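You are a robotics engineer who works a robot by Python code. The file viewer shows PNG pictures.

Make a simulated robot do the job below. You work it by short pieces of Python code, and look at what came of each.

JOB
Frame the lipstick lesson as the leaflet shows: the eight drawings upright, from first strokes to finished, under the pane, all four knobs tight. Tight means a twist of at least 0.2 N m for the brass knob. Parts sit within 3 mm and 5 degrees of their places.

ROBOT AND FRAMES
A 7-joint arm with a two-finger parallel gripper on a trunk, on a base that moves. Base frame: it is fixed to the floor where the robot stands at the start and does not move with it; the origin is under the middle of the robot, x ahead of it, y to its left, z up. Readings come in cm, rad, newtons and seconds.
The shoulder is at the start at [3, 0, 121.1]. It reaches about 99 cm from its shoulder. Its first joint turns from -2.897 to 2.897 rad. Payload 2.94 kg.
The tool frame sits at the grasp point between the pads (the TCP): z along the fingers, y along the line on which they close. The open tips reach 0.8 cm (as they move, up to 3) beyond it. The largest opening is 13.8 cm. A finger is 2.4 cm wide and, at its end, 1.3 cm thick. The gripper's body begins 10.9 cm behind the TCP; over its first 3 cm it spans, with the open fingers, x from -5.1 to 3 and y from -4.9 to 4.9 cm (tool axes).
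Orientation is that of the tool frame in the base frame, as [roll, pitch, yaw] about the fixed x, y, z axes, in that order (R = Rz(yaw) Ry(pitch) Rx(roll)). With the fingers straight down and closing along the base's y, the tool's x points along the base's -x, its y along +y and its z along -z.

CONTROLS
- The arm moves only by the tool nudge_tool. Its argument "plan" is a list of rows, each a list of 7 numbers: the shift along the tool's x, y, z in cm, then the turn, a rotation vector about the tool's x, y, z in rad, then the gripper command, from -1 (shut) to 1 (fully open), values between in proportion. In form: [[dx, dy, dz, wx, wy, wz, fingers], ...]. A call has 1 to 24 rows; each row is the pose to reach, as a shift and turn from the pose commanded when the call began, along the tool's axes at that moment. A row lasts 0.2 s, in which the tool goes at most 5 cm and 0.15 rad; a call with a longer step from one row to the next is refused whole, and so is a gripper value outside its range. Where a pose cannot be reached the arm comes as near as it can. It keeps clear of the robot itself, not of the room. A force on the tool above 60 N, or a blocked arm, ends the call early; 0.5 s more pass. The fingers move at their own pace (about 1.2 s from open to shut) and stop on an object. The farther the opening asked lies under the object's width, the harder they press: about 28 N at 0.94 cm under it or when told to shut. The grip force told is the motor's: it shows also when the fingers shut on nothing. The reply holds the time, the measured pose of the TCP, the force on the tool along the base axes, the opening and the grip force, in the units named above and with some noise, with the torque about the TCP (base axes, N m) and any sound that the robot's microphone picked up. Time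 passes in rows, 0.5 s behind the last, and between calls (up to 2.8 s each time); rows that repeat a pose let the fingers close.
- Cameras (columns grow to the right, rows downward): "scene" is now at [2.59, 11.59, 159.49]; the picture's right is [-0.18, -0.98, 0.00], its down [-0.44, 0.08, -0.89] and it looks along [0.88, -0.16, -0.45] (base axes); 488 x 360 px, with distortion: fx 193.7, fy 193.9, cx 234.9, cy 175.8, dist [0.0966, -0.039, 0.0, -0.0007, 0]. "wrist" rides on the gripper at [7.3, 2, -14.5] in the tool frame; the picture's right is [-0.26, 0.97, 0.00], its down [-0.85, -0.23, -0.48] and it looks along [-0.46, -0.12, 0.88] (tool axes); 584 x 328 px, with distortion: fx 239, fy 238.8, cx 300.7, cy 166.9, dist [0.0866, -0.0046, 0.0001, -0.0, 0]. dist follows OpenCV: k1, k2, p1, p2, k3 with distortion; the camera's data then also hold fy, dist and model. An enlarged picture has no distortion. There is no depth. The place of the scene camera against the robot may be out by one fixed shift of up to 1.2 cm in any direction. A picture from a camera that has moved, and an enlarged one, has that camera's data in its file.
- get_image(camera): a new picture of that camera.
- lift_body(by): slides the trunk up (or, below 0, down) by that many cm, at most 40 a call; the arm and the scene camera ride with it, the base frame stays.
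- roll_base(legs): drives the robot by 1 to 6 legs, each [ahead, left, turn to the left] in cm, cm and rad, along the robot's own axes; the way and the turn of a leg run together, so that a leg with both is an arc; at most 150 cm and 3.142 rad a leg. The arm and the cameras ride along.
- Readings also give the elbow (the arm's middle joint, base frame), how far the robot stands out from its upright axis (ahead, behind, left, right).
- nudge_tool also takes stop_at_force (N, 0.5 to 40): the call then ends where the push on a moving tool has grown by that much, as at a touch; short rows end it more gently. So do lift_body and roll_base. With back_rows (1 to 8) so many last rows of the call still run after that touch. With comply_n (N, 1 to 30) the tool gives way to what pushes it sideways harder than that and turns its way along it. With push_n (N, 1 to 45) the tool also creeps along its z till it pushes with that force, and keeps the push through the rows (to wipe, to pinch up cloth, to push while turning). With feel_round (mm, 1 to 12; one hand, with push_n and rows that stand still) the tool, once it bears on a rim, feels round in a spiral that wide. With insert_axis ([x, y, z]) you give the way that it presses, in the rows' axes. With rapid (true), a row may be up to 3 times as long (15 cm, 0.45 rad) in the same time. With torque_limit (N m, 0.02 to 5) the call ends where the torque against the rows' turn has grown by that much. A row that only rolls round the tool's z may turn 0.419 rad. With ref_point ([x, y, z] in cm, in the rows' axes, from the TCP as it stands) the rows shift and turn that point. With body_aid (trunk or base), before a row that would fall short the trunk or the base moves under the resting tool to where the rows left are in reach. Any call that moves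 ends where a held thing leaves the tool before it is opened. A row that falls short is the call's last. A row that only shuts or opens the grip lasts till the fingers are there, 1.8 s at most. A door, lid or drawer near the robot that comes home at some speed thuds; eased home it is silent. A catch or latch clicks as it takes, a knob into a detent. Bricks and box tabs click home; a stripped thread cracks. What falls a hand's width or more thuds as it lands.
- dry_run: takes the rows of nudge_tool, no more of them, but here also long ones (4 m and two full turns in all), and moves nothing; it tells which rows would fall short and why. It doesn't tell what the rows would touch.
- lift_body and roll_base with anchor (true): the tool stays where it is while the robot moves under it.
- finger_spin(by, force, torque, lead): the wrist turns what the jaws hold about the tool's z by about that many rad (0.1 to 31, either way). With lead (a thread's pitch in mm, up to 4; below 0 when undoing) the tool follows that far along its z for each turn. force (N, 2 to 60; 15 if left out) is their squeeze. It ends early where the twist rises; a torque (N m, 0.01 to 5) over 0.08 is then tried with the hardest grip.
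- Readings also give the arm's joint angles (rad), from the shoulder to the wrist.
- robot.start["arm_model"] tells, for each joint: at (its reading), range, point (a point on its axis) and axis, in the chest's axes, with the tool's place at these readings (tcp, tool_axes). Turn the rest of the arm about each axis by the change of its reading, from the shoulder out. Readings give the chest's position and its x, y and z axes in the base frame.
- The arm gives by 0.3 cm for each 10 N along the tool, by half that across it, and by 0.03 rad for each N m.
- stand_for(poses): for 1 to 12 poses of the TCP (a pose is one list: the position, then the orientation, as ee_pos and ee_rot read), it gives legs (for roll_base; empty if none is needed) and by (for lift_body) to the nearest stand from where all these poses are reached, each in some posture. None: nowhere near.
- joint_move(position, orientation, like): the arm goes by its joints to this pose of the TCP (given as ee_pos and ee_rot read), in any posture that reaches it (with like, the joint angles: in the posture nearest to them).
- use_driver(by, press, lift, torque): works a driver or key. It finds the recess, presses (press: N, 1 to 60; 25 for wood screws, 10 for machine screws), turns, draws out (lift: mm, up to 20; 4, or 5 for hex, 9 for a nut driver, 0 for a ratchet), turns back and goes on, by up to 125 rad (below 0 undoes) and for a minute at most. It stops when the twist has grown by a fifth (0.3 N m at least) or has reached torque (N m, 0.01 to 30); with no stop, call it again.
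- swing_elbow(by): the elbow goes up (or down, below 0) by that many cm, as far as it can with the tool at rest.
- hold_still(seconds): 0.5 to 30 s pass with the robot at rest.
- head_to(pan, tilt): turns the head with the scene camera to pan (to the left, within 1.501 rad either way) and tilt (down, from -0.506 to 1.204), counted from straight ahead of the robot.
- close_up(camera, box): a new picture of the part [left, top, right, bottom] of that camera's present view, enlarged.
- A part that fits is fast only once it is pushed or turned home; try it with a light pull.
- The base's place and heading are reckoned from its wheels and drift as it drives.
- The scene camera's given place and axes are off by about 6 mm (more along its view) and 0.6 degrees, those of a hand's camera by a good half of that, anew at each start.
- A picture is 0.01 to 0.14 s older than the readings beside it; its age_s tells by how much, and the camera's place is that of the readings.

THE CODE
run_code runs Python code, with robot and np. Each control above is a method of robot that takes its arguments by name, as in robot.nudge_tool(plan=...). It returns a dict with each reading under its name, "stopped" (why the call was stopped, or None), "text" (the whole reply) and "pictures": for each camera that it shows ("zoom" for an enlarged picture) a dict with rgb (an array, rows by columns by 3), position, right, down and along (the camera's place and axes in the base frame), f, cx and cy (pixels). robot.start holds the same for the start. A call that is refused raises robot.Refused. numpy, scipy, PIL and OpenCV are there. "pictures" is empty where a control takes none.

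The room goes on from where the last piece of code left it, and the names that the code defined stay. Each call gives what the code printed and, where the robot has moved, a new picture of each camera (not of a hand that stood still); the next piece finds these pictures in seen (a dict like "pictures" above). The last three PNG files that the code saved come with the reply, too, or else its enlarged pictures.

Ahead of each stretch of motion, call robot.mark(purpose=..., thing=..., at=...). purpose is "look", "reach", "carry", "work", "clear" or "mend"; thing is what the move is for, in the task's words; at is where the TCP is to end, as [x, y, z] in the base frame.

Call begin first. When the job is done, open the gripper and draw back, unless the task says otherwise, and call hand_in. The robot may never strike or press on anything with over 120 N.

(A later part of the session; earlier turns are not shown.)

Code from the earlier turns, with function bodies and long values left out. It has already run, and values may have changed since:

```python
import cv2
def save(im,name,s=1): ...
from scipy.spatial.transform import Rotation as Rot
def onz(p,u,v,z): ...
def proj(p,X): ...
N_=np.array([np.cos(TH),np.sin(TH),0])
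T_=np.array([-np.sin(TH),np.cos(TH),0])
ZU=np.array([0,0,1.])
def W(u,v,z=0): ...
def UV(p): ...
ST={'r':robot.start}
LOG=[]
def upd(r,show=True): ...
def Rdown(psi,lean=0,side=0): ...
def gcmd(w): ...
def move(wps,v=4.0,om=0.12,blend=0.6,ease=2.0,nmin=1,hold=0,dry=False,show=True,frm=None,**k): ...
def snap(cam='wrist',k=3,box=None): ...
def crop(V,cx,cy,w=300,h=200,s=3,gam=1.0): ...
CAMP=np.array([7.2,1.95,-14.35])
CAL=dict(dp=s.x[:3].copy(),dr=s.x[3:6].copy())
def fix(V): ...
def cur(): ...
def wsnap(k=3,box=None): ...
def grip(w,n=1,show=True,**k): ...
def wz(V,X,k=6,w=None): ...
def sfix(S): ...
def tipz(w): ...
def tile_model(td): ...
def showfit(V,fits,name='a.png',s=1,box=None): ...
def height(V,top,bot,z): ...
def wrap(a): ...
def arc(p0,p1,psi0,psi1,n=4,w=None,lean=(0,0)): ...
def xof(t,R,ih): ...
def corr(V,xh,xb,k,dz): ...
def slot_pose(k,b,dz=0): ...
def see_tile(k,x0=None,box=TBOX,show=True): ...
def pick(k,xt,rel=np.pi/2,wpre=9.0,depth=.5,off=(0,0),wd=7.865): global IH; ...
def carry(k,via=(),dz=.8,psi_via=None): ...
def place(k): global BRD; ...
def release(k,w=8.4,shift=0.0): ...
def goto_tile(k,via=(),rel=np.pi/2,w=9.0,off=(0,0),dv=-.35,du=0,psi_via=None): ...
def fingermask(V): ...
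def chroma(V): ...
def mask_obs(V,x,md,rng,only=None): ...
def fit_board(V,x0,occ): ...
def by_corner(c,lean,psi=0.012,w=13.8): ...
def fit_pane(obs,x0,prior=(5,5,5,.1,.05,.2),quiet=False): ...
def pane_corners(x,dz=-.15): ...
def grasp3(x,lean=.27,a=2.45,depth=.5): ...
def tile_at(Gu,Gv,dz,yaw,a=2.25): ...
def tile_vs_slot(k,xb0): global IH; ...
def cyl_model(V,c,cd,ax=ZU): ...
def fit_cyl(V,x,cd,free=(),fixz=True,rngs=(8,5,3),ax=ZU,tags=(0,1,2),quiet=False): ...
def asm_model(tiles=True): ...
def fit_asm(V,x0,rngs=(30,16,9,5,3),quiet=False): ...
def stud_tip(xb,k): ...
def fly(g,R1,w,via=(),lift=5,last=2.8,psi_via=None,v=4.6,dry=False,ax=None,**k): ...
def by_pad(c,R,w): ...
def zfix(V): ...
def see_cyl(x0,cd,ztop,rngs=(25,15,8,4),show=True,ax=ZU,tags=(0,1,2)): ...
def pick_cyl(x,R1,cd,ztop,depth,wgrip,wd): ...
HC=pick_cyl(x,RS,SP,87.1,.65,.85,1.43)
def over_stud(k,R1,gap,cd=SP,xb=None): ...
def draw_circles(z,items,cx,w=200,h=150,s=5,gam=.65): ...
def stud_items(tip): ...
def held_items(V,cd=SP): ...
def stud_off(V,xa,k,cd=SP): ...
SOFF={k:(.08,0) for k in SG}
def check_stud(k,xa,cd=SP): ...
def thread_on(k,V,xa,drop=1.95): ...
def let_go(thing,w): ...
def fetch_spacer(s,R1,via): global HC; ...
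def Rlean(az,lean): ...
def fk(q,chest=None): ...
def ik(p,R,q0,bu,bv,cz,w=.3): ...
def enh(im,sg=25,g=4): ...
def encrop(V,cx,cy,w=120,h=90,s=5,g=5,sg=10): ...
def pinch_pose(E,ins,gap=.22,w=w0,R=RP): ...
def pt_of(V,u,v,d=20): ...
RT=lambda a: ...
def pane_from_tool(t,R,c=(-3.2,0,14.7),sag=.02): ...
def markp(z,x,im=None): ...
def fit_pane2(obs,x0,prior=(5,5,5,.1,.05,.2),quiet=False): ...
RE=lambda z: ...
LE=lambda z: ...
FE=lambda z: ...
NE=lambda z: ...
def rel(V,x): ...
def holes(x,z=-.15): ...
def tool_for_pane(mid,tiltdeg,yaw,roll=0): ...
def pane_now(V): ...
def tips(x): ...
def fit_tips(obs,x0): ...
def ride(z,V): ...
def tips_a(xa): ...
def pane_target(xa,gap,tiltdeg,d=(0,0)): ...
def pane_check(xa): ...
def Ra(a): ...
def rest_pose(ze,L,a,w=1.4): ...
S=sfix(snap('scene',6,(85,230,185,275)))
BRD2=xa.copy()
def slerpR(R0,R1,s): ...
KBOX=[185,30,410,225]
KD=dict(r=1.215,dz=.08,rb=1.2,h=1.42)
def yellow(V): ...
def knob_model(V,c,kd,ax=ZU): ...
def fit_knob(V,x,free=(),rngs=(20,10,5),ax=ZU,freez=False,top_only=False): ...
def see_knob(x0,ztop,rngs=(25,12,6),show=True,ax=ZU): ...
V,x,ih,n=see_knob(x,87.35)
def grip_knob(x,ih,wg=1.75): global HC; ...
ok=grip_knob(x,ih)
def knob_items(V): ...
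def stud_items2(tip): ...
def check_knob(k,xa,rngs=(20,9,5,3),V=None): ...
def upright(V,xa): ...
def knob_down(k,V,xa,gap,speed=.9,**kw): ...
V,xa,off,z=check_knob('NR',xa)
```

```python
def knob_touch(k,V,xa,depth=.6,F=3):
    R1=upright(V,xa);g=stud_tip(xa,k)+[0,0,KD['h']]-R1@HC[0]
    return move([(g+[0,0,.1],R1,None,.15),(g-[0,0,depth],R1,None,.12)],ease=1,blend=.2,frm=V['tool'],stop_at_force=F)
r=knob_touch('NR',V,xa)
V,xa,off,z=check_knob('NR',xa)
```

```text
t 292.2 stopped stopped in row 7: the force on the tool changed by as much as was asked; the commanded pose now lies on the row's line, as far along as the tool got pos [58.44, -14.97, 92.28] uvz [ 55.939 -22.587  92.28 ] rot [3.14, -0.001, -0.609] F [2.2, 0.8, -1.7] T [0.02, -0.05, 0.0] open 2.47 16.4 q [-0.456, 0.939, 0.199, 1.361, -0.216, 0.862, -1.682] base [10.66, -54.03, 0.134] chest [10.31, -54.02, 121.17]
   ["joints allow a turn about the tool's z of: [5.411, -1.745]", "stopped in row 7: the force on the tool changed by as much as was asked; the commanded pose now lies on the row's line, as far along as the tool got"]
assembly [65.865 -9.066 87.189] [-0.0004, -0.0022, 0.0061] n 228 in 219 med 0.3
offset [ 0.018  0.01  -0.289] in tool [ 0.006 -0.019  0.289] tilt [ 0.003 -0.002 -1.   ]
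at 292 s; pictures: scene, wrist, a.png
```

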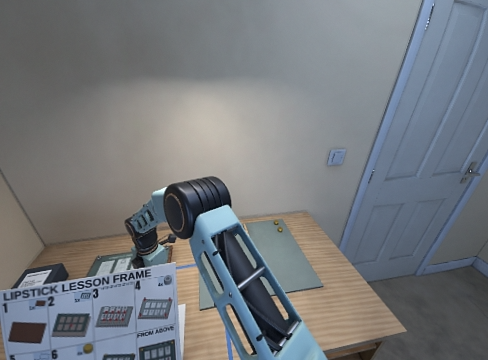

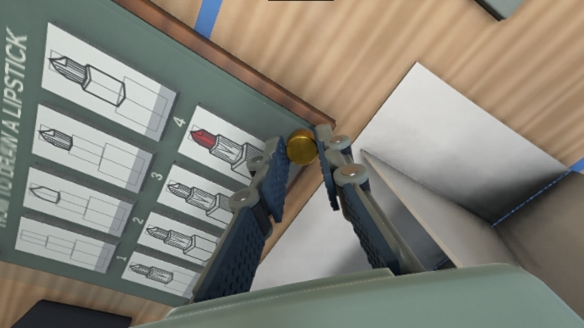

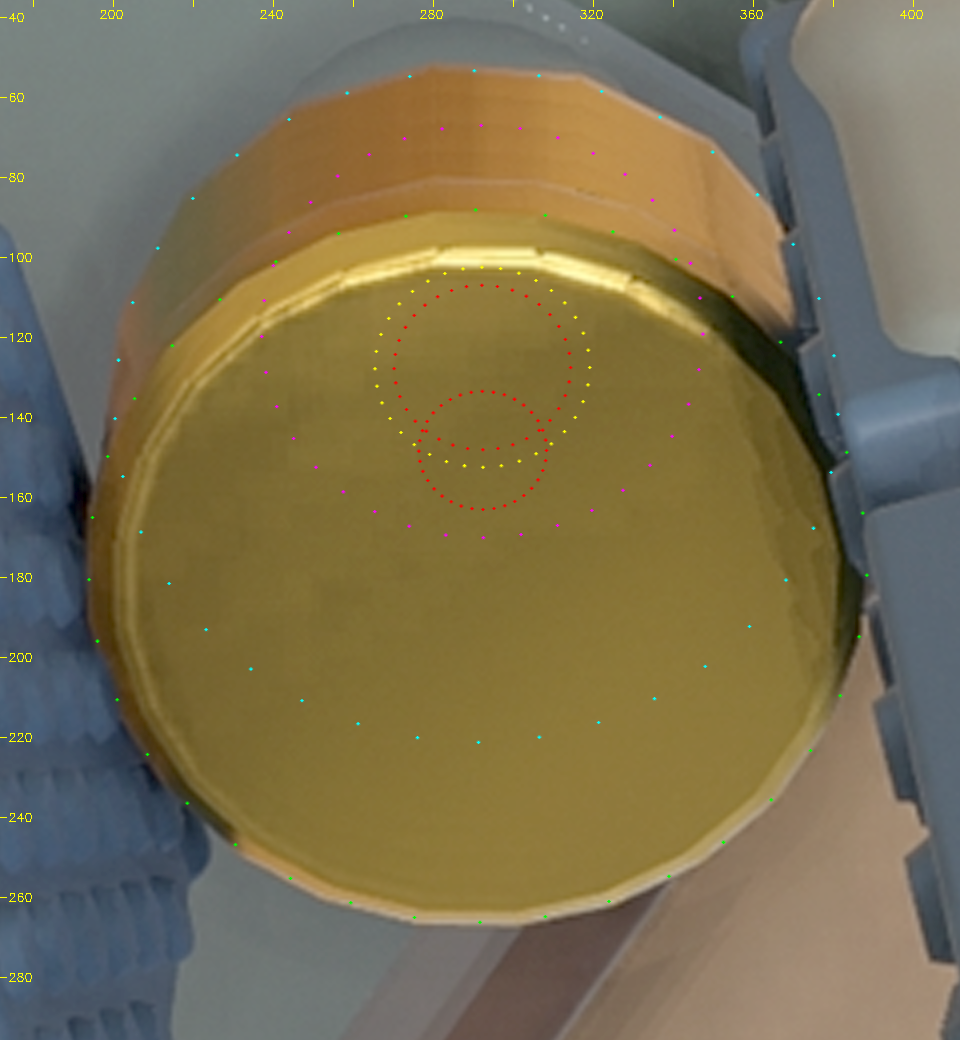

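```python
robot.mark(purpose='work',thing='brass knob',at=(cur()[0]-[0,0,.45]).tolist())
z0=off[2]
r=upd(robot.finger_spin(by=1.8,force=15,torque=.3,lead=1.0));print(r['text']);ST['w']=r['opening']
V=wsnap();xa,f=fit_asm(V,xa,rngs=(20,9,5,3));tip=stud_tip(xa,'NR');z=wz(V,tip+[0,0,.5])
x,n,f=fit_knob(z,UV(tip)+[0,0,KD['h']+z0],rngs=(20,10,5));print(x-UV(tip));showfit(z,[f])
```

```text
t 298.5 stopped None pos [58.07, -14.9, 92.15] uvz [ 55.581 -22.469  92.15 ] rot [3.138, 0.001, -2.408] F [-0.5, 0.1, -0.4] T [-0.02, 0.0, 0.03] open 3.78 0.0 q [-0.628, 0.927, -0.082, 1.37, 0.093, 0.846, -0.08] base [10.66, -54.03, 0.134] chest [10.28, -54.04, 121.16]
   ['mean force: [0.35, -0.23, -0.21]', 'fingers rolled: 1.798', 'strokes: 2']
time_s: 298.5
ee_pos: [58.07, -14.9, 92.15]
ee_rot: [3.138, 0.001, -2.408]
ft_force: [-0.5, 0.1, -0.4]
mean force: [0.35, -0.23, -0.21]
ft_torque: [-0.02, 0.0, 0.03]
opening: 3.78
gripper_force: 0.0
joint angles: [-0.628, 0.927, -0.082, 1.37, 0.093, 0.846, -0.08]
elbow: [35.53, -32.44, 140.07]
trunk travel left (down, up): [-43.2, 2.2]
robot x, y, heading: [10.66, -54.03, 0.134]
stands out: [57.9, 28.3, 38.0, 28.3]
chest position: [10.28, -54.04, 121.16]
chest axes: [[0.9912, 0.1327, 0.0], [-0.1327, 0.9912, 0.0], [0.0, 0.0, 1.0]]
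head pan, tilt: [-0.178, 0.468]
fingers rolled: 1.798
strokes: 2
assembly [65.506 -9.006 87.009] [-0.0028, -0.0004, 0.006] n 114 in 112 med 0.22
knob [ 55.606 -22.589  90.364] n 48 in 47 med 0.29 {}
[0.001 0.015 1.101]
at 299 s; pictures: scene, wrist, a.png
```

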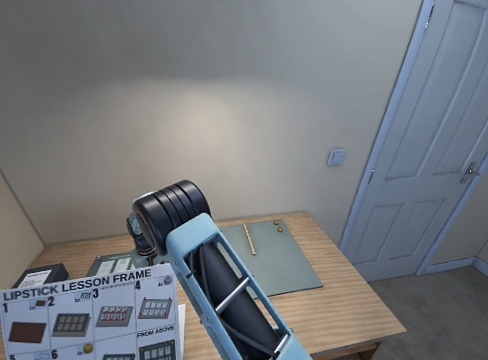

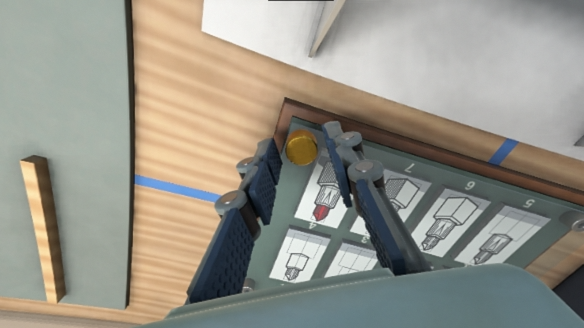

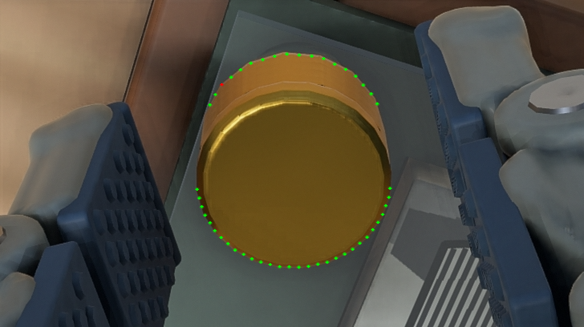

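```python
S2=sfix(snap('scene',5,(70,170,220,310)));save(S2['rgb'],'a.png',1.5)
save(V['rgb'],'b.png')
print(UV(V['position']),UV(S2['position']))
print([ (l.get('time_s'),l['ee_pos']) for l in LOG[-4:]])
```

```text
[ 48.599 -25.012 106.705] [  5.32  -42.008 158.25 ]
[(288.7, [58.28, -15.33, 95.11]), (290.2, [58.56, -14.87, 92.83]), (292.2, [58.44, -14.97, 92.28]), (298.5, [58.07, -14.9, 92.15])]
at 299 s; pictures: a.png, b.png
```

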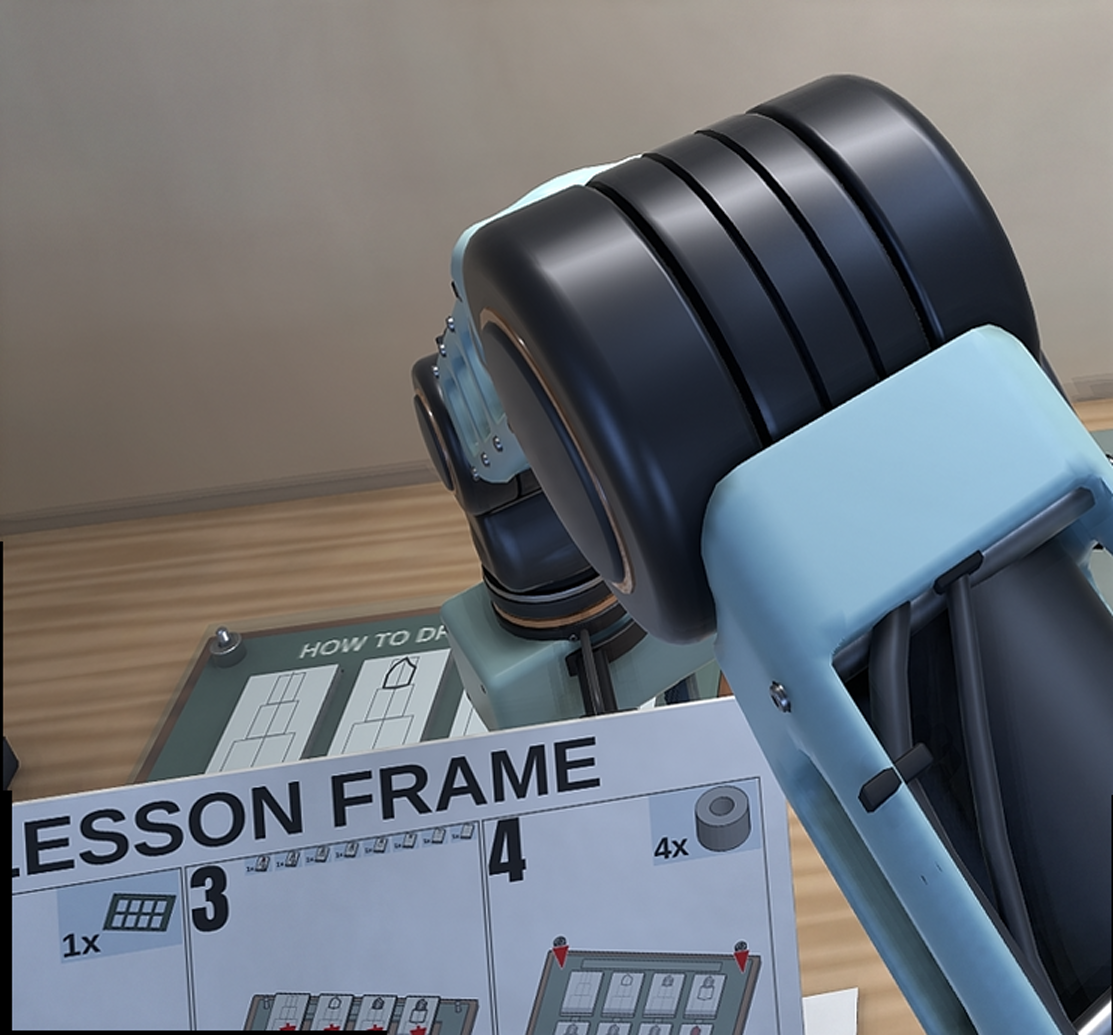

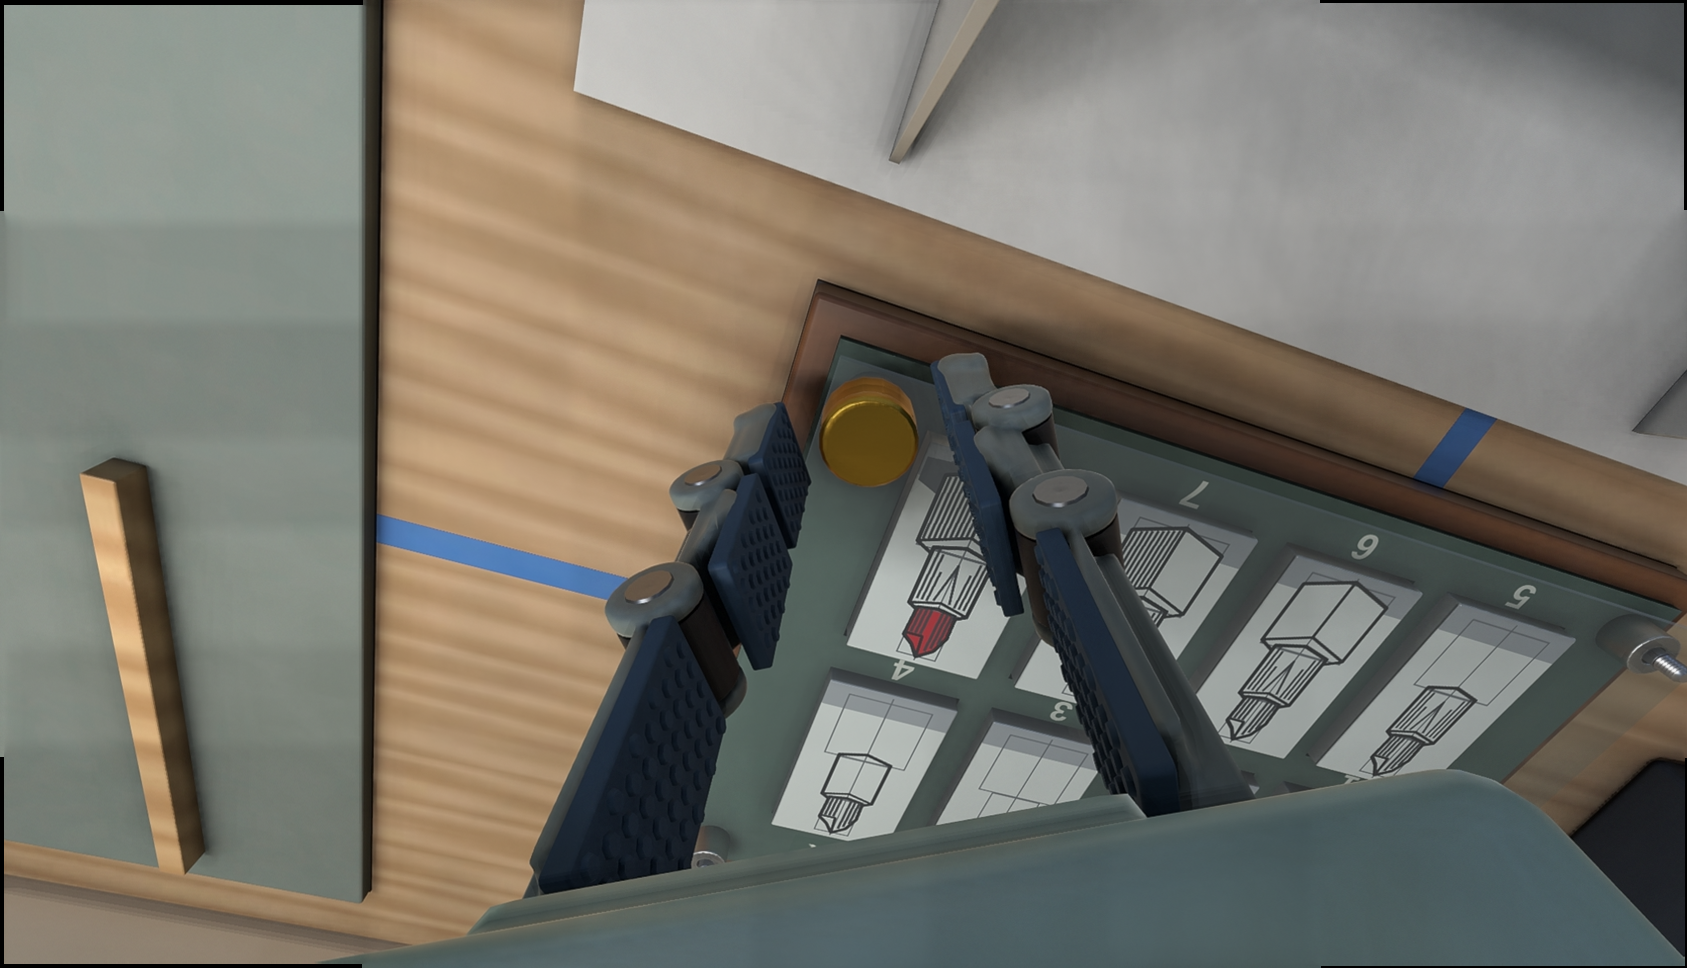

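```python
print('now plate corner',UV(onz(V,574,92,85.6)),'tray corner',UV(onz(V,362,902,85.9)),'bar',UV(onz(V,81,474,87.1)),'board',xa[:3])
Vp=LOG[-2]['pictures']['wrist'];Vp=fix(dict(Vp));Vn=fix(dict(robot.get_image(camera='wrist')['pictures']['wrist']))
save(np.hstack([crop(Vp,400,70,120,100,6),crop(Vn,205,40,120,100,6)]),'a.png')
Sp=LOG[-2]['pictures']['scene'];Sq=robot.get_image(camera='scene')['pictures']['scene']
S3=sfix(snap('scene',6,(85,230,185,275)))
save(np.hstack([crop(S,85,160,100,100,7),crop(S3,85,160,100,100,7)]),'b.png');print(UV(S['position']),UV(S3['position']))
save(np.hstack([crop(LOG[-4]['pictures']['scene'],160,235,60,60,12),crop(Sp,160,235,60,60,12)]),'c.png')
```

```text
now plate corner [ 50.82  -32.086  85.6  ] tray corner [ 86.957 -36.56   85.9  ] bar [ 65.559 -44.157  87.1  ] board [65.506 -9.006 87.009]
Traceback (most recent call last):
  File "code135", line 2, in <module>
    Vp=LOG[-2]['pictures']['wrist'];Vp=fix(dict(Vp));Vn=fix(dict(robot.get_image(camera='wrist')['pictures']['wrist']))
       ~~~~~~~~~~~~~~~~~~~^^^^^^^^^
KeyError: 'wrist'
at 299 s; pictures: none, as the robot has not moved
```

```python
Vo={k:V[k] for k in ('f','cx','cy')};Vo['tool']=(np.array([58.28,-15.33,95.11]),Rot.from_euler('xyz',[-3.137,.001,-.611]).as_matrix());Vo=fix(Vo)
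print('before: plate corner',UV(onz(Vo,1160,178,85.6)),'tray near corner',UV(onz(Vo,1365,83,85.9)),'board 65.916 -9.075; corner',UV(onz(Vo,950,330,85.4)))
print('now: board corner',UV(onz(V,818,280,85.4)))
S3=sfix(snap('scene',6,(85,230,185,275)))
save(np.hstack([crop(S,85,160,100,100,7),crop(S3,85,160,100,100,7)]),'b.png');print(UV(S['position']),UV(S3['position']))
save(np.hstack([crop(S,480,230,200,120,4),crop(S3,480,230,200,120,4)]),'c.png')
```

```text
before: plate corner [ 51.1   -32.065  85.6  ] tray near corner [ 48.024 -36.937  85.9  ] board 65.916 -9.075; corner [ 53.739 -24.841  85.4  ]
now: board corner [ 53.349 -24.874  85.4  ]
[  5.331 -42.    158.14 ] [  5.32  -42.008 158.25 ]
at 299 s; pictures: b.png, c.png
```

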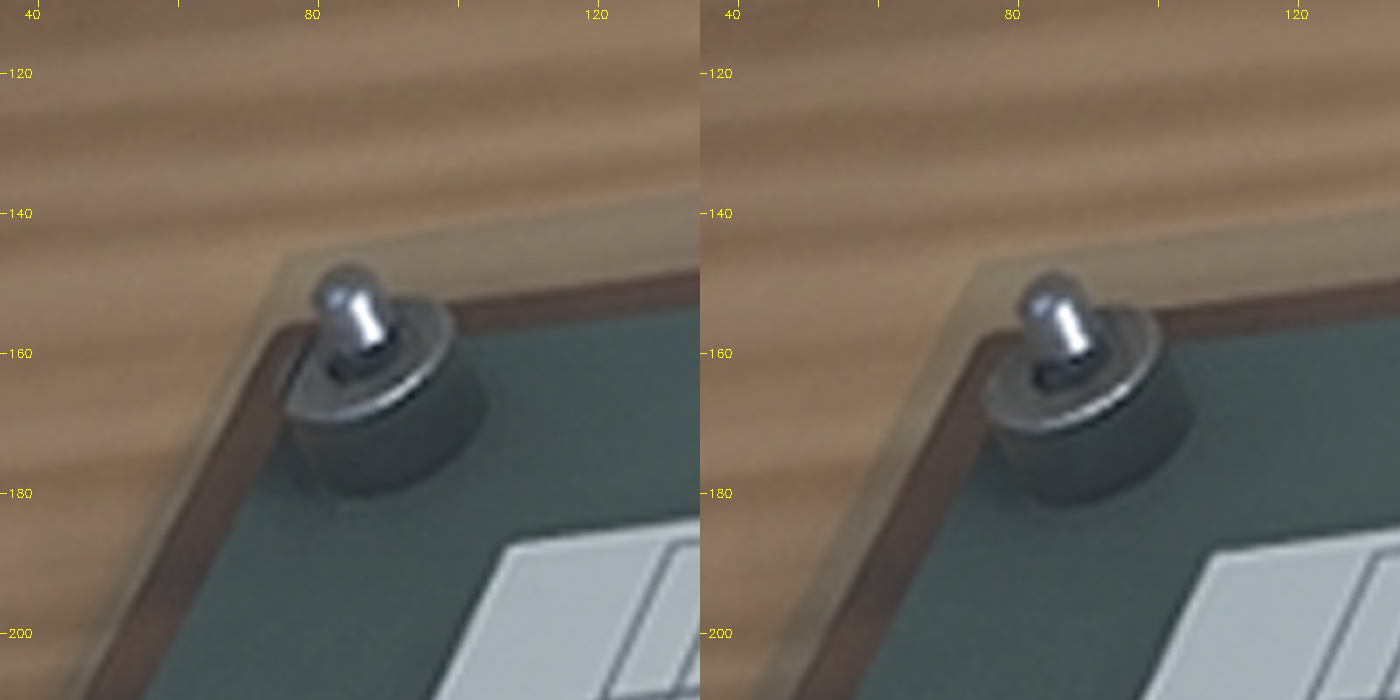

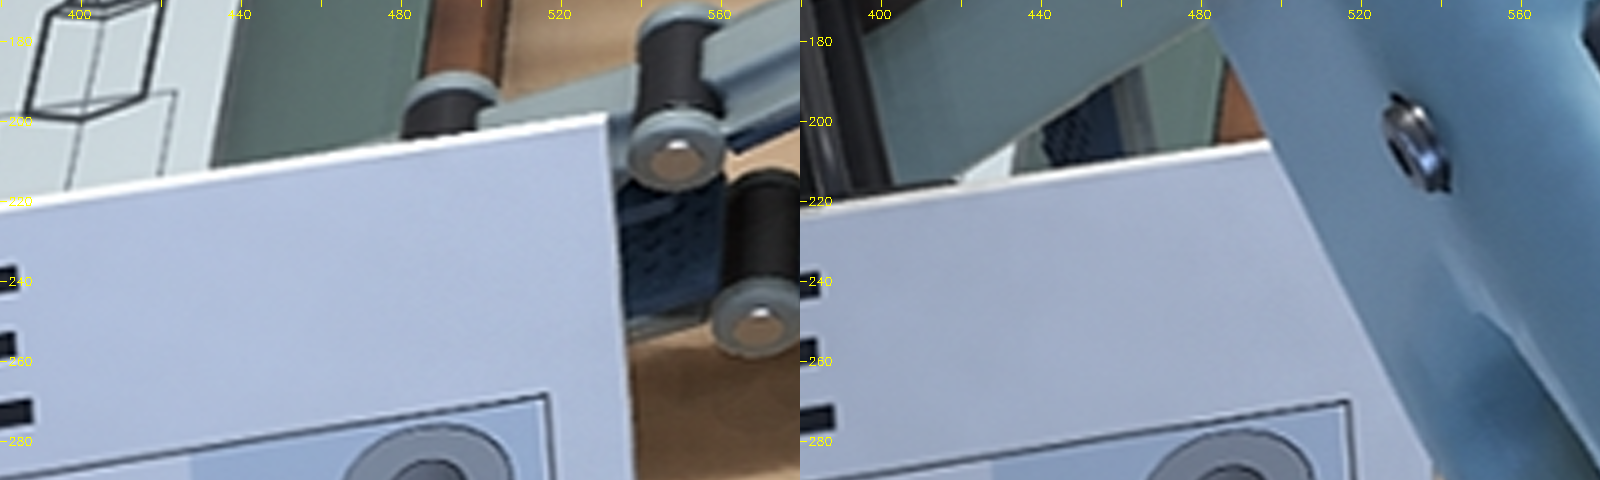

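```python
def knob_ih(zt=1.85,x0=(0,0),show=True):
    """knob's top centre in tool axes, from its outline at a given depth"""
    V=wsnap(k=4,box=KBOX);t,R=V['tool'];x,n,f=fit_knob(V,UV(t+R@np.array([x0[0],x0[1],zt])),rngs=(22,10,5))
    if show: showfit(V,[f])
    return R.T@(W(*x)-t),n
def psi_now():
    x=UV(cur()[1][:,0]);return np.arctan2(-x[1],-x[0])%(2*np.pi)
def roll_rows(a0,a1,sh,w,step=.41):
    n=int(np.ceil(abs(a1-a0)/step))+1;ta=1.0;t=np.arange(1,n+1.);vm=1/(n-ta)
    s=np.where(t<ta+1e-9,vm*t*t/(2*ta),np.where(t>n-ta,1-vm*(n-t)**2/(2*ta),vm*(t-ta/2)))
    return [[*map(float,sh),0,0,float(a0+(a1-a0)*k),gcmd(w)] for k in s]
t,R=V['tool'];zt=(R.T@(tip+[0,0,KD['h']-.31]-t))[2];print(zt)
ih1,n=knob_ih(zt);print(ih1,psi_now())
AX=np.array([.2,.07]);sh=[ih1[0]-AX[0],ih1[1]-AX[1],0];ang=-(3.35-psi_now())
rows=[[*map(float,sh),0,0,-.14,gcmd(3.8)]]+roll_rows(-.14,ang,sh,3.8)
print(robot.dry_run(plan=rows)['text'])
t0_,R0_=cur()
r=upd(robot.nudge_tool(plan=rows));ST['w']=3.8
ih2,n=knob_ih(zt,(.1,0));print(ih2,psi_now(),'shift made',R0_.T@(cur()[0]-t0_),sh)
```

```text
1.832266311404982
knob [ 55.607 -22.59   90.344] n 48 in 48 med 0.2 {}
[-0.007  0.     1.832] 0.5957258869465591
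every row is in reach
t 300.7 stopped None pos [58.39, -14.81, 92.33] uvz [ 55.91  -22.422  92.33 ] rot [3.139, 0.001, 0.349] F [-0.2, -0.5, -0.1] T [-0.03, 0.02, 0.05] open 3.78 0.0 q [-0.251, 1.009, 0.546, 1.353, -0.576, 0.942, -2.426] base [10.66, -54.03, 0.134] chest [10.28, -54.04, 121.16]
   ["joints allow a turn about the tool's z of: [6.283, -0.698]"]
knob [ 56.029 -22.406  90.395] n 48 in 46 med 0.44 {}
[0.034 0.016 1.833] 3.3559938733836843 shift made [-0.44  -0.058 -0.052] [np.float64(-0.20745475270237818), np.float64(-0.06955742464482387), 0]
at 301 s; pictures: scene, wrist, a.png
```

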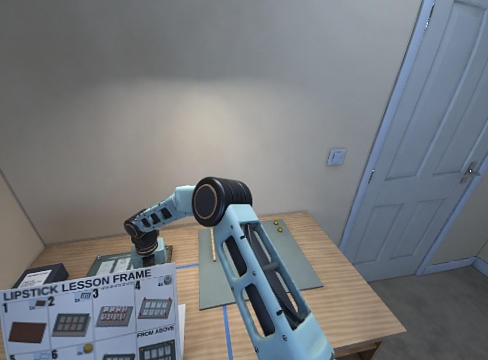

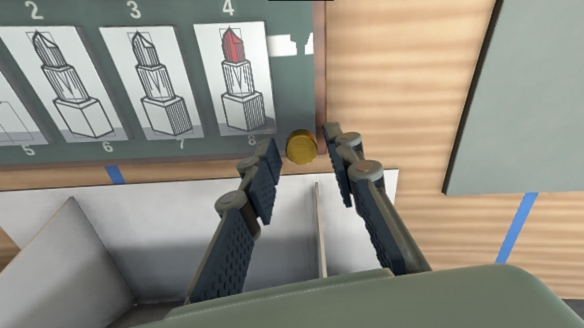

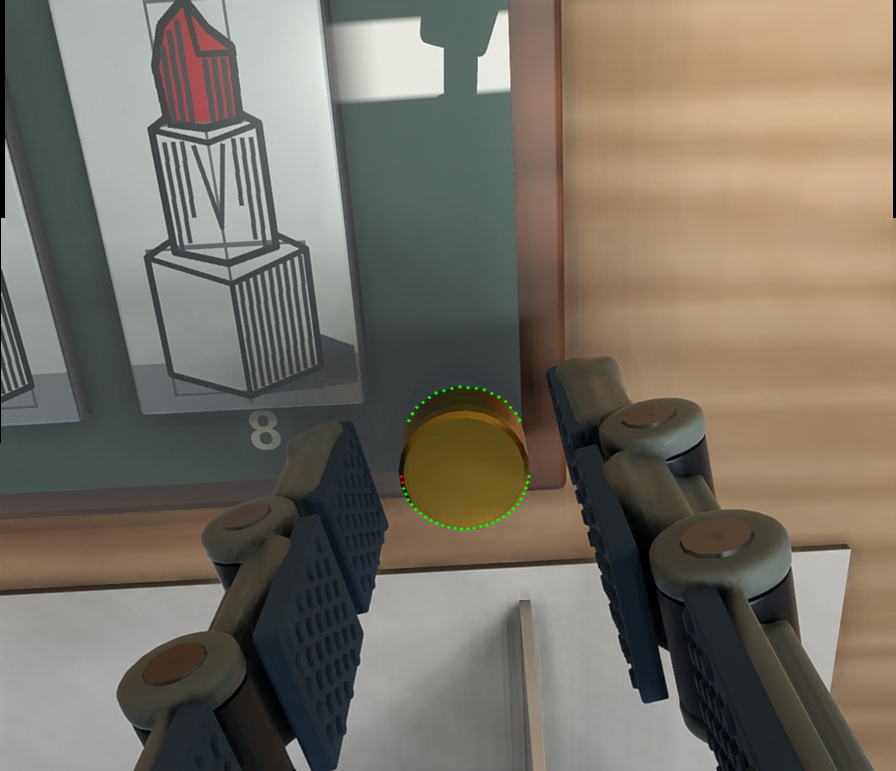

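```python
tb=r['time_s']
r=upd(robot.finger_spin(by=2.7,force=15,torque=.3,lead=1.0));print(r['time_s']-tb);ST['w']=r['opening']
ih,n=knob_ih(1.82);print(ih,psi_now())
```

```text
t 307.9 stopped None pos [58.32, -14.93, 92.27] uvz [ 55.825 -22.532  92.27 ] rot [3.14, -0.001, -2.353] F [-0.6, -0.3, 0.9] T [0.0, -0.04, -0.01] open 3.74 0.1 q [-0.567, 0.929, 0.014, 1.363, -0.012, 0.852, -0.07] base [10.66, -54.03, 0.134] chest [10.28, -54.04, 121.18]
   ['mean force: [-0.06, -0.02, -0.06]', 'fingers rolled: 2.705', 'strokes: 2']
7.199999999999989
knob [ 55.806 -22.595  90.442] n 48 in 48 med 0.23 {}
[0.044 0.042 1.82 ] 0.6544446363257239
at 308 s; pictures: scene, wrist, a.png
```

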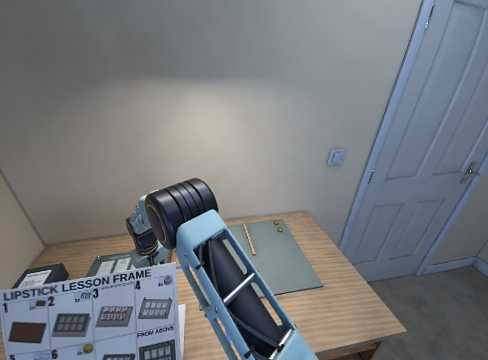

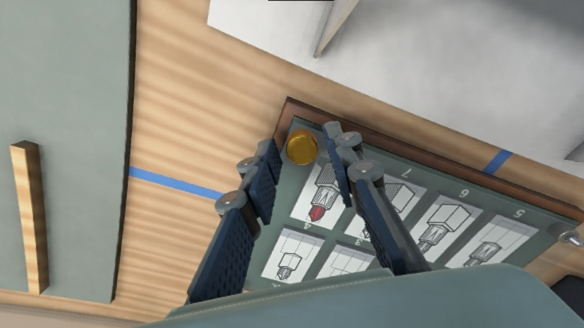

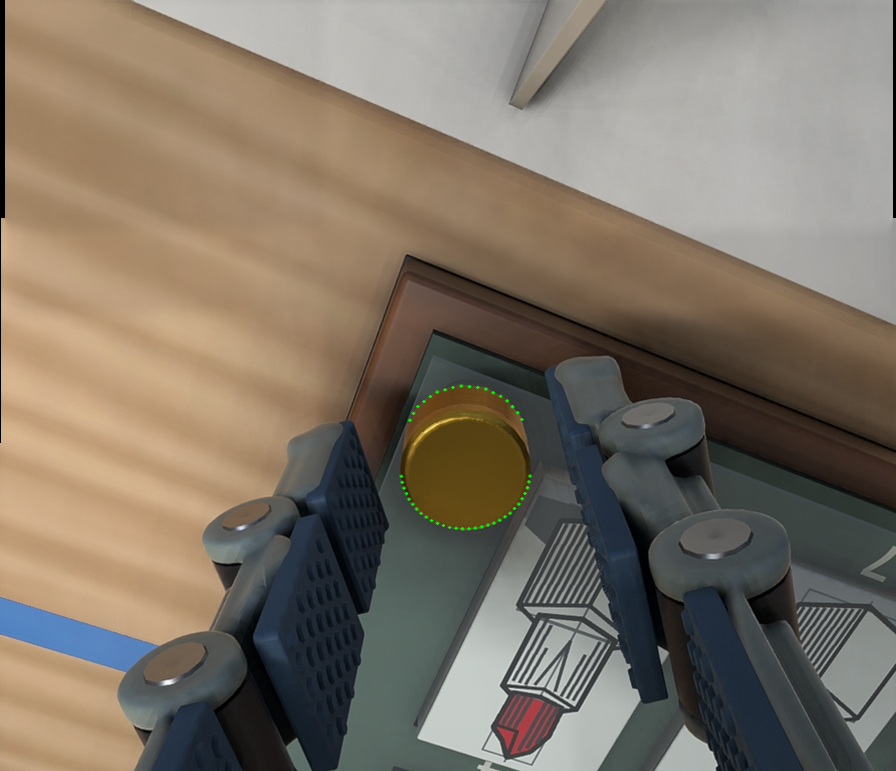

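```python
def knob_height(k,xa,h0,show=True):
    V=wsnap();xa,f=fit_asm(V,xa,rngs=(20,9,5,3),quiet=True);tip=stud_tip(xa,k);z=wz(V,tip+[0,0,.5])
    x,n,f=fit_knob(z,UV(tip)+[0,0,KD['h']+h0],rngs=(20,10,5));d=UV(tip)-x;c=UV(z['position'])-x;e=c[:2]/np.linalg.norm(c[:2])
    dz=(d[:2]@e)*c[2]/np.linalg.norm(c[:2]);t,R=V['tool']
    print('knob bottom vs tip %.3f side %.3f | fingertips over pane %.2f | board'%(h0+dz,np.cross(np.r_[e,0],d)[2],t[2]-tipz(2.4)-(tip[2]-.72)),xa.round(3))
    if show: showfit(z,[f])
    return xa,h0+dz
def stroke(A=2.7,wo=3.4,wg=1.8,lead=.1,tq=.1,opened=False,shift=(0,0)):
    dz=A/(2*np.pi)*lead;s0=[shift[0],shift[1],0];s1=[shift[0],shift[1],dz]
    rows=[] if opened else [[0,0,0,0,0,0,gcmd(wo)]]
    rows+=[[*s0,0,0,-.14,gcmd(wo)]]+roll_rows(-.14,-A,s0,wo)+[[*s0,0,0,-A,gcmd(wg)]]
    rows+=[[*s1,0,0,-A+.14,gcmd(wg)]]+roll_rows(-A+.14,0,s1,wg)
    r=upd(robot.nudge_tool(plan=rows,torque_limit=tq),False);ST['w']=wg
    print(r['time_s'],len(rows),r['stopped'],UV(r['ee_pos']),'F',r['ft_force'],'T',r['ft_torque'],r['opening'],r['gripper_force'],'q7',r['joint angles'][6],[l for l in r['text'].split('\n') if 'sound' in l.lower()])
    return r
xa,h=knob_height('NR',xa,-.33)
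r=stroke(opened=True,wo=3.74)
if not r['stopped']: r=stroke()
xa,h=knob_height('NR',xa,h)
```

```text
knob [ 55.835 -22.583  90.393] n 48 in 47 med 0.32 {}
knob bottom vs tip -0.338 side 0.015 | fingertips over pane 0.79 | board [65.714 -8.972 87.089 -0.003 -0.001  0.008]
312.7 19 None [ 55.997 -22.454  92.21 ] F [2.0, 2.6, -0.8] T [0.17, -0.04, -0.01] 2.47 17.8 q7 -0.051 []
318.3 20 None [ 56.004 -22.475  92.16 ] F [3.1, 2.8, -0.6] T [0.03, -0.15, 0.01] 2.47 15.8 q7 -0.044 []
knob [ 55.763 -22.682  90.34 ] n 47 in 45 med 0.41 {}
knob bottom vs tip -0.386 side 0.009 | fingertips over pane 0.75 | board [65.701 -9.092 87.05  -0.002 -0.     0.005]
at 318 s; pictures: scene, wrist, a.png
```

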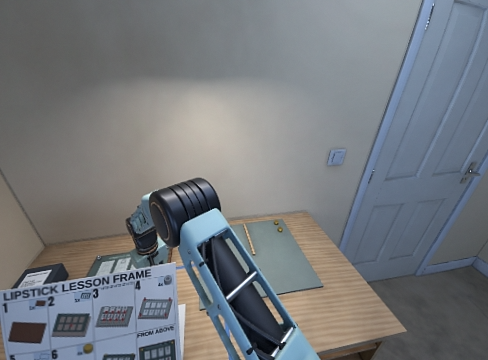

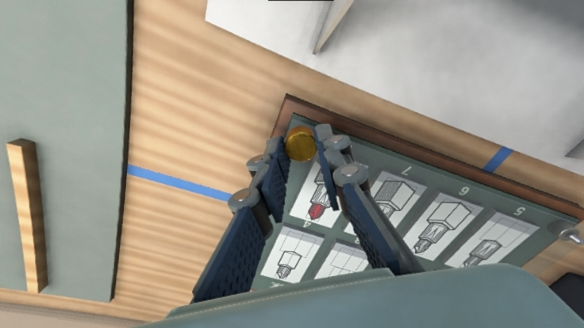

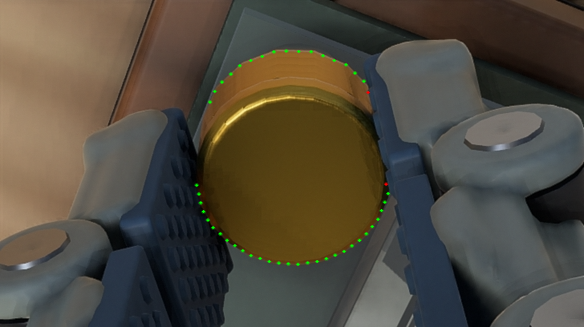

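```python
r=stroke(shift=(-.12,-.01))
for i in range(2):
    if not r['stopped']: r=stroke()
xa,h=knob_height('NR',xa,h-.1)
```

```text
323.9 20 None [ 55.916 -22.453  92.1  ] F [0.6, -0.3, 0.5] T [0.01, 0.02, -0.02] 2.47 18.2 q7 -0.038 []
329.9 20 None [ 55.847 -22.444  92.29 ] F [1.3, 0.1, 1.6] T [-0.03, 0.02, -0.04] 2.47 16.3 q7 -0.044 []
335.3 20 None [ 55.885 -22.54   92.06 ] F [-0.7, -0.8, -0.1] T [0.0, -0.06, -0.04] 2.51 17.7 q7 -0.042 []
knob [ 55.708 -22.615  90.143] n 48 in 47 med 0.38 {}
knob bottom vs tip -0.530 side 0.006 | fingertips over pane 0.59 | board [65.595 -8.989 86.99  -0.002 -0.     0.009]
at 335 s; pictures: scene, wrist, a.png
```

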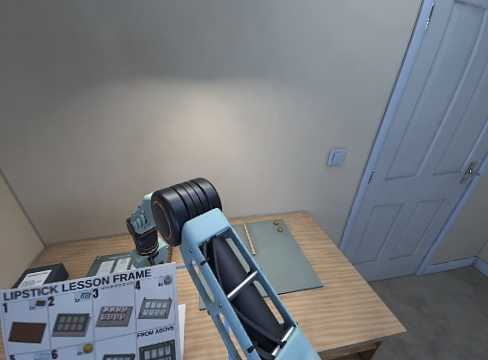

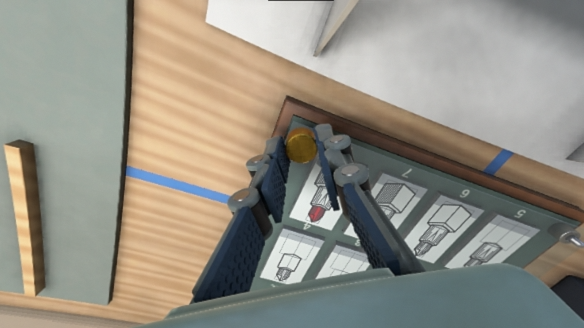

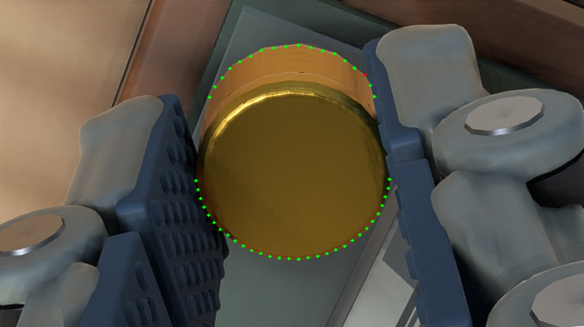

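```python
for i in range(5):
    r=stroke(wg=2.05,tq=.1)
    if r['stopped'] or r['ft_torque'][2]>.08: break
print(r['text'])
xa,h=knob_height('NR',xa,h-.17);print(psi_now())
```

```text
340.5 20 None [ 55.876 -22.529  92.06 ] F [-0.8, -1.8, -0.7] T [-0.02, -0.04, -0.01] 2.49 10.2 q7 -0.026 []
345.7 20 None [ 55.886 -22.53   92.02 ] F [2.0, -0.9, -0.2] T [0.0, -0.02, 0.04] 2.45 8.9 q7 -0.04 []
350.9 20 stopped in row 20: the torque grew by the amount asked; the commanded pose is now the measured one [ 55.803 -22.468  91.85 ] F [-0.1, -0.8, -0.8] T [0.02, 0.0, 0.0] 2.49 10.2 q7 -0.436 []
time_s: 350.9
ee_pos: [58.29, -14.87, 91.85]
ee_rot: [3.133, -0.003, -1.882]
ft_force: [-0.1, -0.8, -0.8]
ft_torque: [0.02, 0.0, 0.0]
opening: 2.49
gripper_force: 10.2
joint angles: [-0.464, 0.948, 0.18, 1.353, -0.183, 0.866, -0.436]
elbow: [38.76, -35.72, 139.61]
joints allow a turn about the tool's z of: [4.014, -2.967]
trunk travel left (down, up): [-43.2, 2.2]
robot x, y, heading: [10.65, -54.03, 0.134]
stands out: [58.5, 28.3, 37.7, 28.3]
chest position: [10.22, -54.1, 121.19]
chest axes: [[0.9912, 0.1327, 0.0001], [-0.1327, 0.9912, -0.0002], [-0.0001, 0.0002, 1.0]]
head pan, tilt: [-0.178, 0.468]
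stopped in row 20: the torque grew by the amount asked; the commanded pose is now the measured one
knob [ 55.792 -22.66   89.951] n 48 in 47 med 0.59 {}
knob bottom vs tip -0.653 side 0.012 | fingertips over pane 0.49 | board [65.644 -9.052 87.01  -0.003 -0.     0.009]
1.1267834951405888
at 351 s; pictures: scene, wrist, a.png
```

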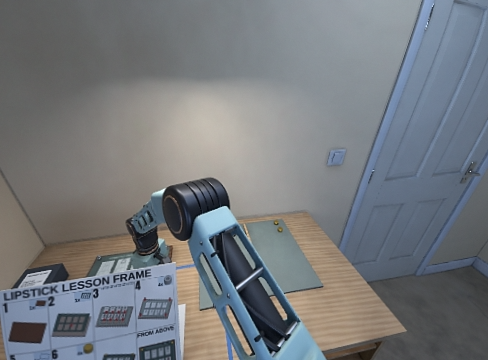

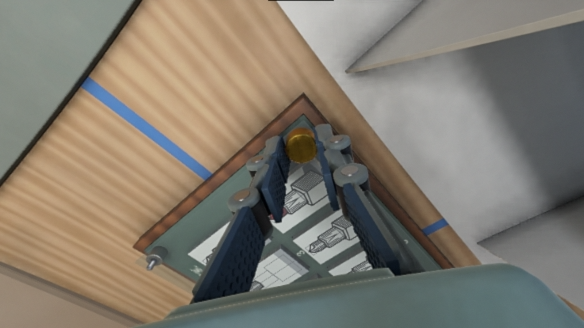

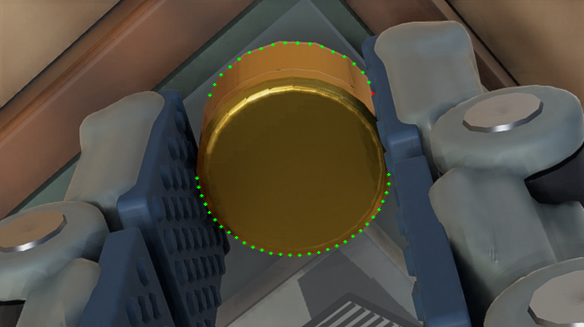

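```python
def snug(A=.5,tq=.3,step=.04,wg=1.3):
    n=min(21,int(A/step));rows=[[0,0,0,0,0,0,gcmd(wg)]]+[[0,0,0,0,0,step*(i+1),gcmd(wg)] for i in range(n)];rows+=[rows[-1]]*2
    p0=psi_now();r=upd(robot.nudge_tool(plan=rows,torque_limit=tq));ST['w']=wg;print('turned',p0-psi_now());return r
r=snug(.5)
```

```text
t 356.6 stopped None pos [58.3, -14.85, 91.84] uvz [ 55.816 -22.45   91.84 ] rot [3.133, -0.005, -2.352] F [-1.2, 0.4, 0.4] T [0.0, -0.01, 0.25] open 2.49 27.5 q [-0.527, 0.941, 0.075, 1.353, -0.07, 0.857, -0.04] base [10.65, -54.03, 0.134] chest [10.23, -54.11, 121.2]
   ['mean force: [-0.23, 0.06, 0.38]', "joints allow a turn about the tool's z of: [3.665, -3.491]"]
turned 0.46951476317938856
at 357 s; pictures: scene, wrist
```

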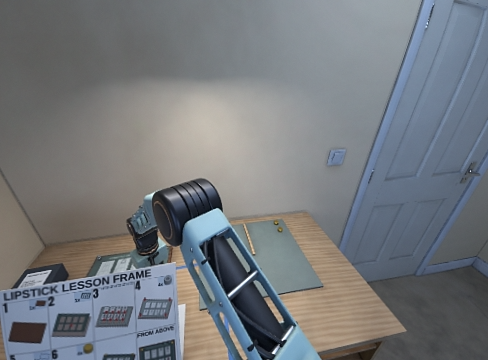

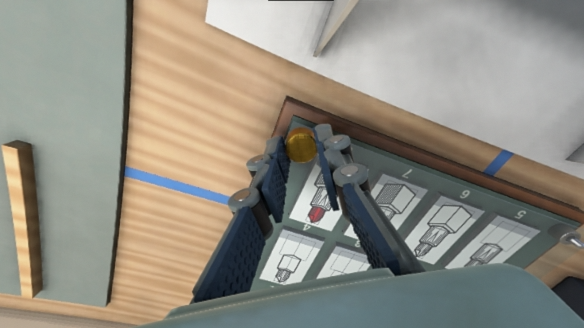

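```python
from PIL import Image as _I
old=np.array(_I.open('a.png'))[...,:3]
V=wsnap();tip=stud_tip(xa,'NR');z=wz(V,tip+[0,0,.5]);save(np.hstack([old[:328,150:440],z['rgb'][:328,150:440]]),'b.png',2.5)
rows=[[0,0,0,0,0,0,gcmd(3.4)]]+roll_rows(0,-.75,(0,0,0),3.4)
r=upd(robot.nudge_tool(plan=rows),False);ST['w']=3.4;print(r['ft_torque'],r['stopped'])
r=snug(.66,tq=.33,step=.033)
```

```text
[0.0, -0.01, -0.01] None
t 365.1 stopped None pos [58.32, -14.91, 91.91] uvz [ 55.828 -22.512  91.91 ] rot [3.135, -0.003, -2.266] F [0.9, 0.0, 0.1] T [0.03, -0.02, 0.15] open 2.49 27.6 q [-0.515, 0.939, 0.096, 1.36, -0.094, 0.852, -0.106] base [10.66, -54.03, 0.134] chest [10.24, -54.11, 121.2]
   ['mean force: [-0.17, -0.23, -0.52]', "joints allow a turn about the tool's z of: [3.665, -3.316]"]
turned 0.6635081464654272
at 365 s; pictures: scene, wrist, b.png
```

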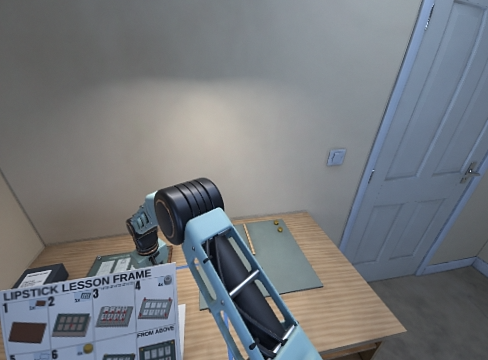

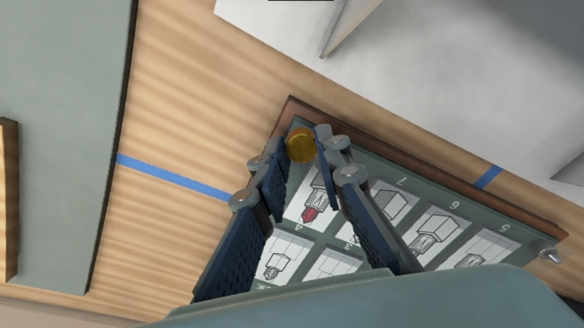

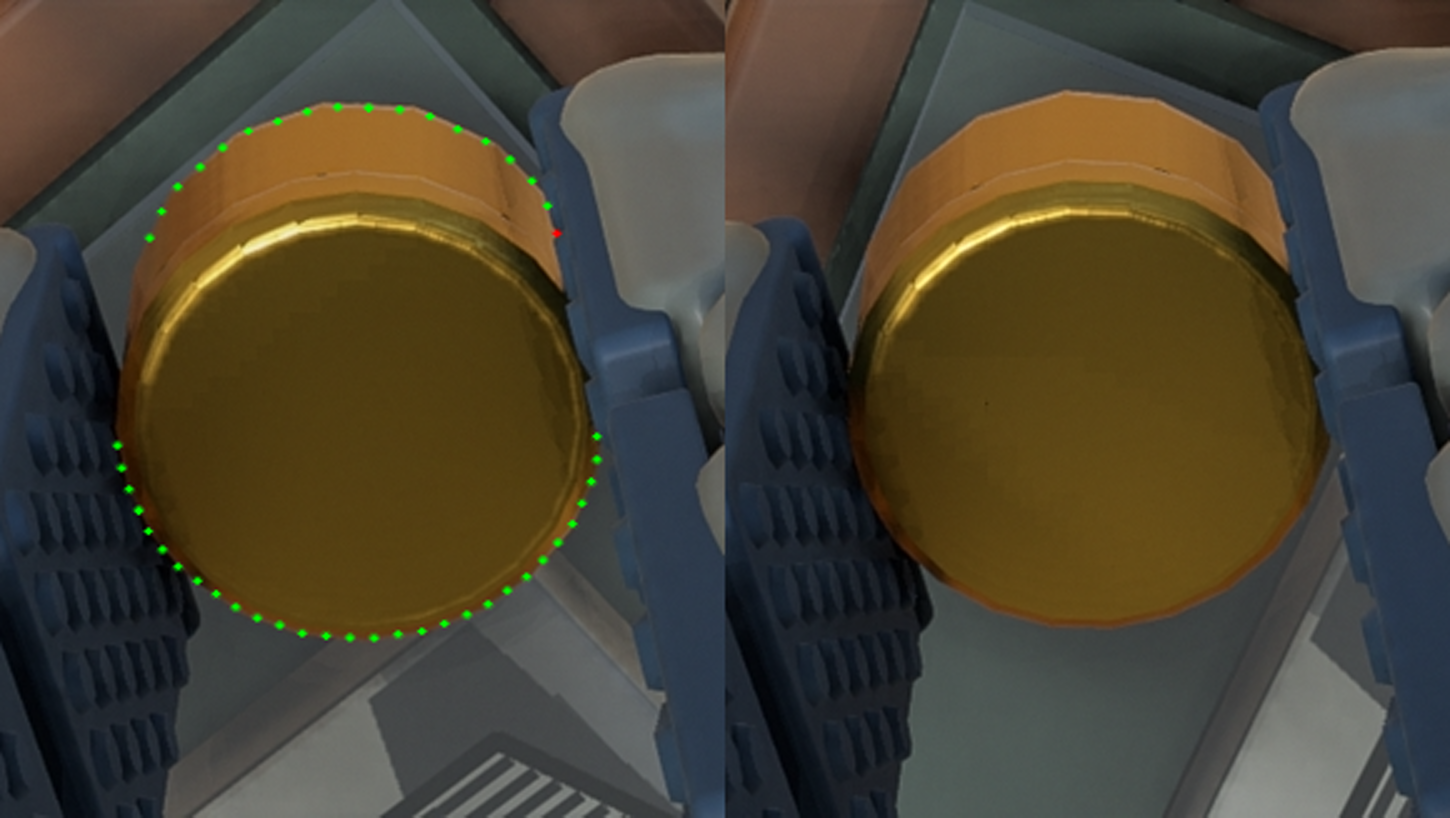

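```python
rows=[[0,0,0,0,0,0,gcmd(3.4)]]+[[0,0,.12,0,0,-.14,gcmd(3.4)]]+roll_rows(-.14,-1.65,(0,0,.12),3.4)
r=upd(robot.nudge_tool(plan=rows),False);ST['w']=3.4;print(r['ft_torque'],r['stopped'],psi_now())
za=wz(wsnap(),tip+[0,0,.5]);p0=psi_now();tb=r['time_s']
r=upd(robot.finger_spin(by=1.0,force=28,torque=.27,lead=1.0));print(r['text']);ST['w']=r['opening'];print('turned',p0-psi_now(),r['time_s']-tb)
V=wsnap();zb=wz(V,tip+[0,0,.5])
def top_view(z,c,s=220,half=1.6):
    g=np.linspace(half,-half,int(2*half*s));U,Vv=np.meshgrid(g,g,indexing='ij');P=c+np.outer(U.ravel(),N_)+np.outer(Vv.ravel(),T_);q=proj(z,P).reshape(len(g),len(g),2).astype(np.float32)
    return cv2.remap(z['rgb'],q[...,0],q[...,1],cv2.INTER_CUBIC)
ims=[]
for z in (za,zb):
    x,n,f=fit_knob(z,UV(tip)+[0,0,KD['h']-.68]);ims.append(enh(top_view(z,W(*x)-[0,0,.08]),20,2))
save(np.hstack(ims),'b.png')
```

```text
[0.01, -0.02, 0.04] None 2.3910144863425304
t 374.6 stopped None pos [58.31, -14.89, 91.86] uvz [ 55.821 -22.491  91.86 ] rot [3.134, 0.002, -1.617] F [0.1, -0.6, 0.3] T [0.04, -0.02, -0.01] open 3.67 0.0 q [-0.424, 0.956, 0.246, 1.354, -0.255, 0.867, -0.654] base [10.66, -54.03, 0.134] chest [10.24, -54.11, 121.2]
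   ['mean force: [-0.09, 0.1, -0.05]', 'fingers rolled: 0.995', 'strokes: 1']
time_s: 374.6
ee_pos: [58.31, -14.89, 91.86]
ee_rot: [3.134, 0.002, -1.617]
ft_force: [0.1, -0.6, 0.3]
mean force: [-0.09, 0.1, -0.05]
ft_torque: [0.04, -0.02, -0.01]
opening: 3.67
gripper_force: 0.0
joint angles: [-0.424, 0.956, 0.246, 1.354, -0.255, 0.867, -0.654]
elbow: [39.4, -36.33, 139.45]
trunk travel left (down, up): [-43.2, 2.2]
robot x, y, heading: [10.66, -54.03, 0.134]
stands out: [58.3, 28.3, 37.8, 28.3]
chest position: [10.24, -54.11, 121.2]
chest axes: [[0.9912, 0.1327, 0.0], [-0.1327, 0.9912, 0.0], [0.0, 0.0, 1.0]]
head pan, tilt: [-0.178, 0.468]
fingers rolled: 0.995
strokes: 1
turned 1.0013493276584966 7.400000000000034
knob [ 55.921 -22.774  89.971] n 48 in 48 med 0.44 {}
knob [ 55.783 -22.727  89.971] n 48 in 46 med 0.28 {}
at 375 s; pictures: scene, wrist, b.png
```

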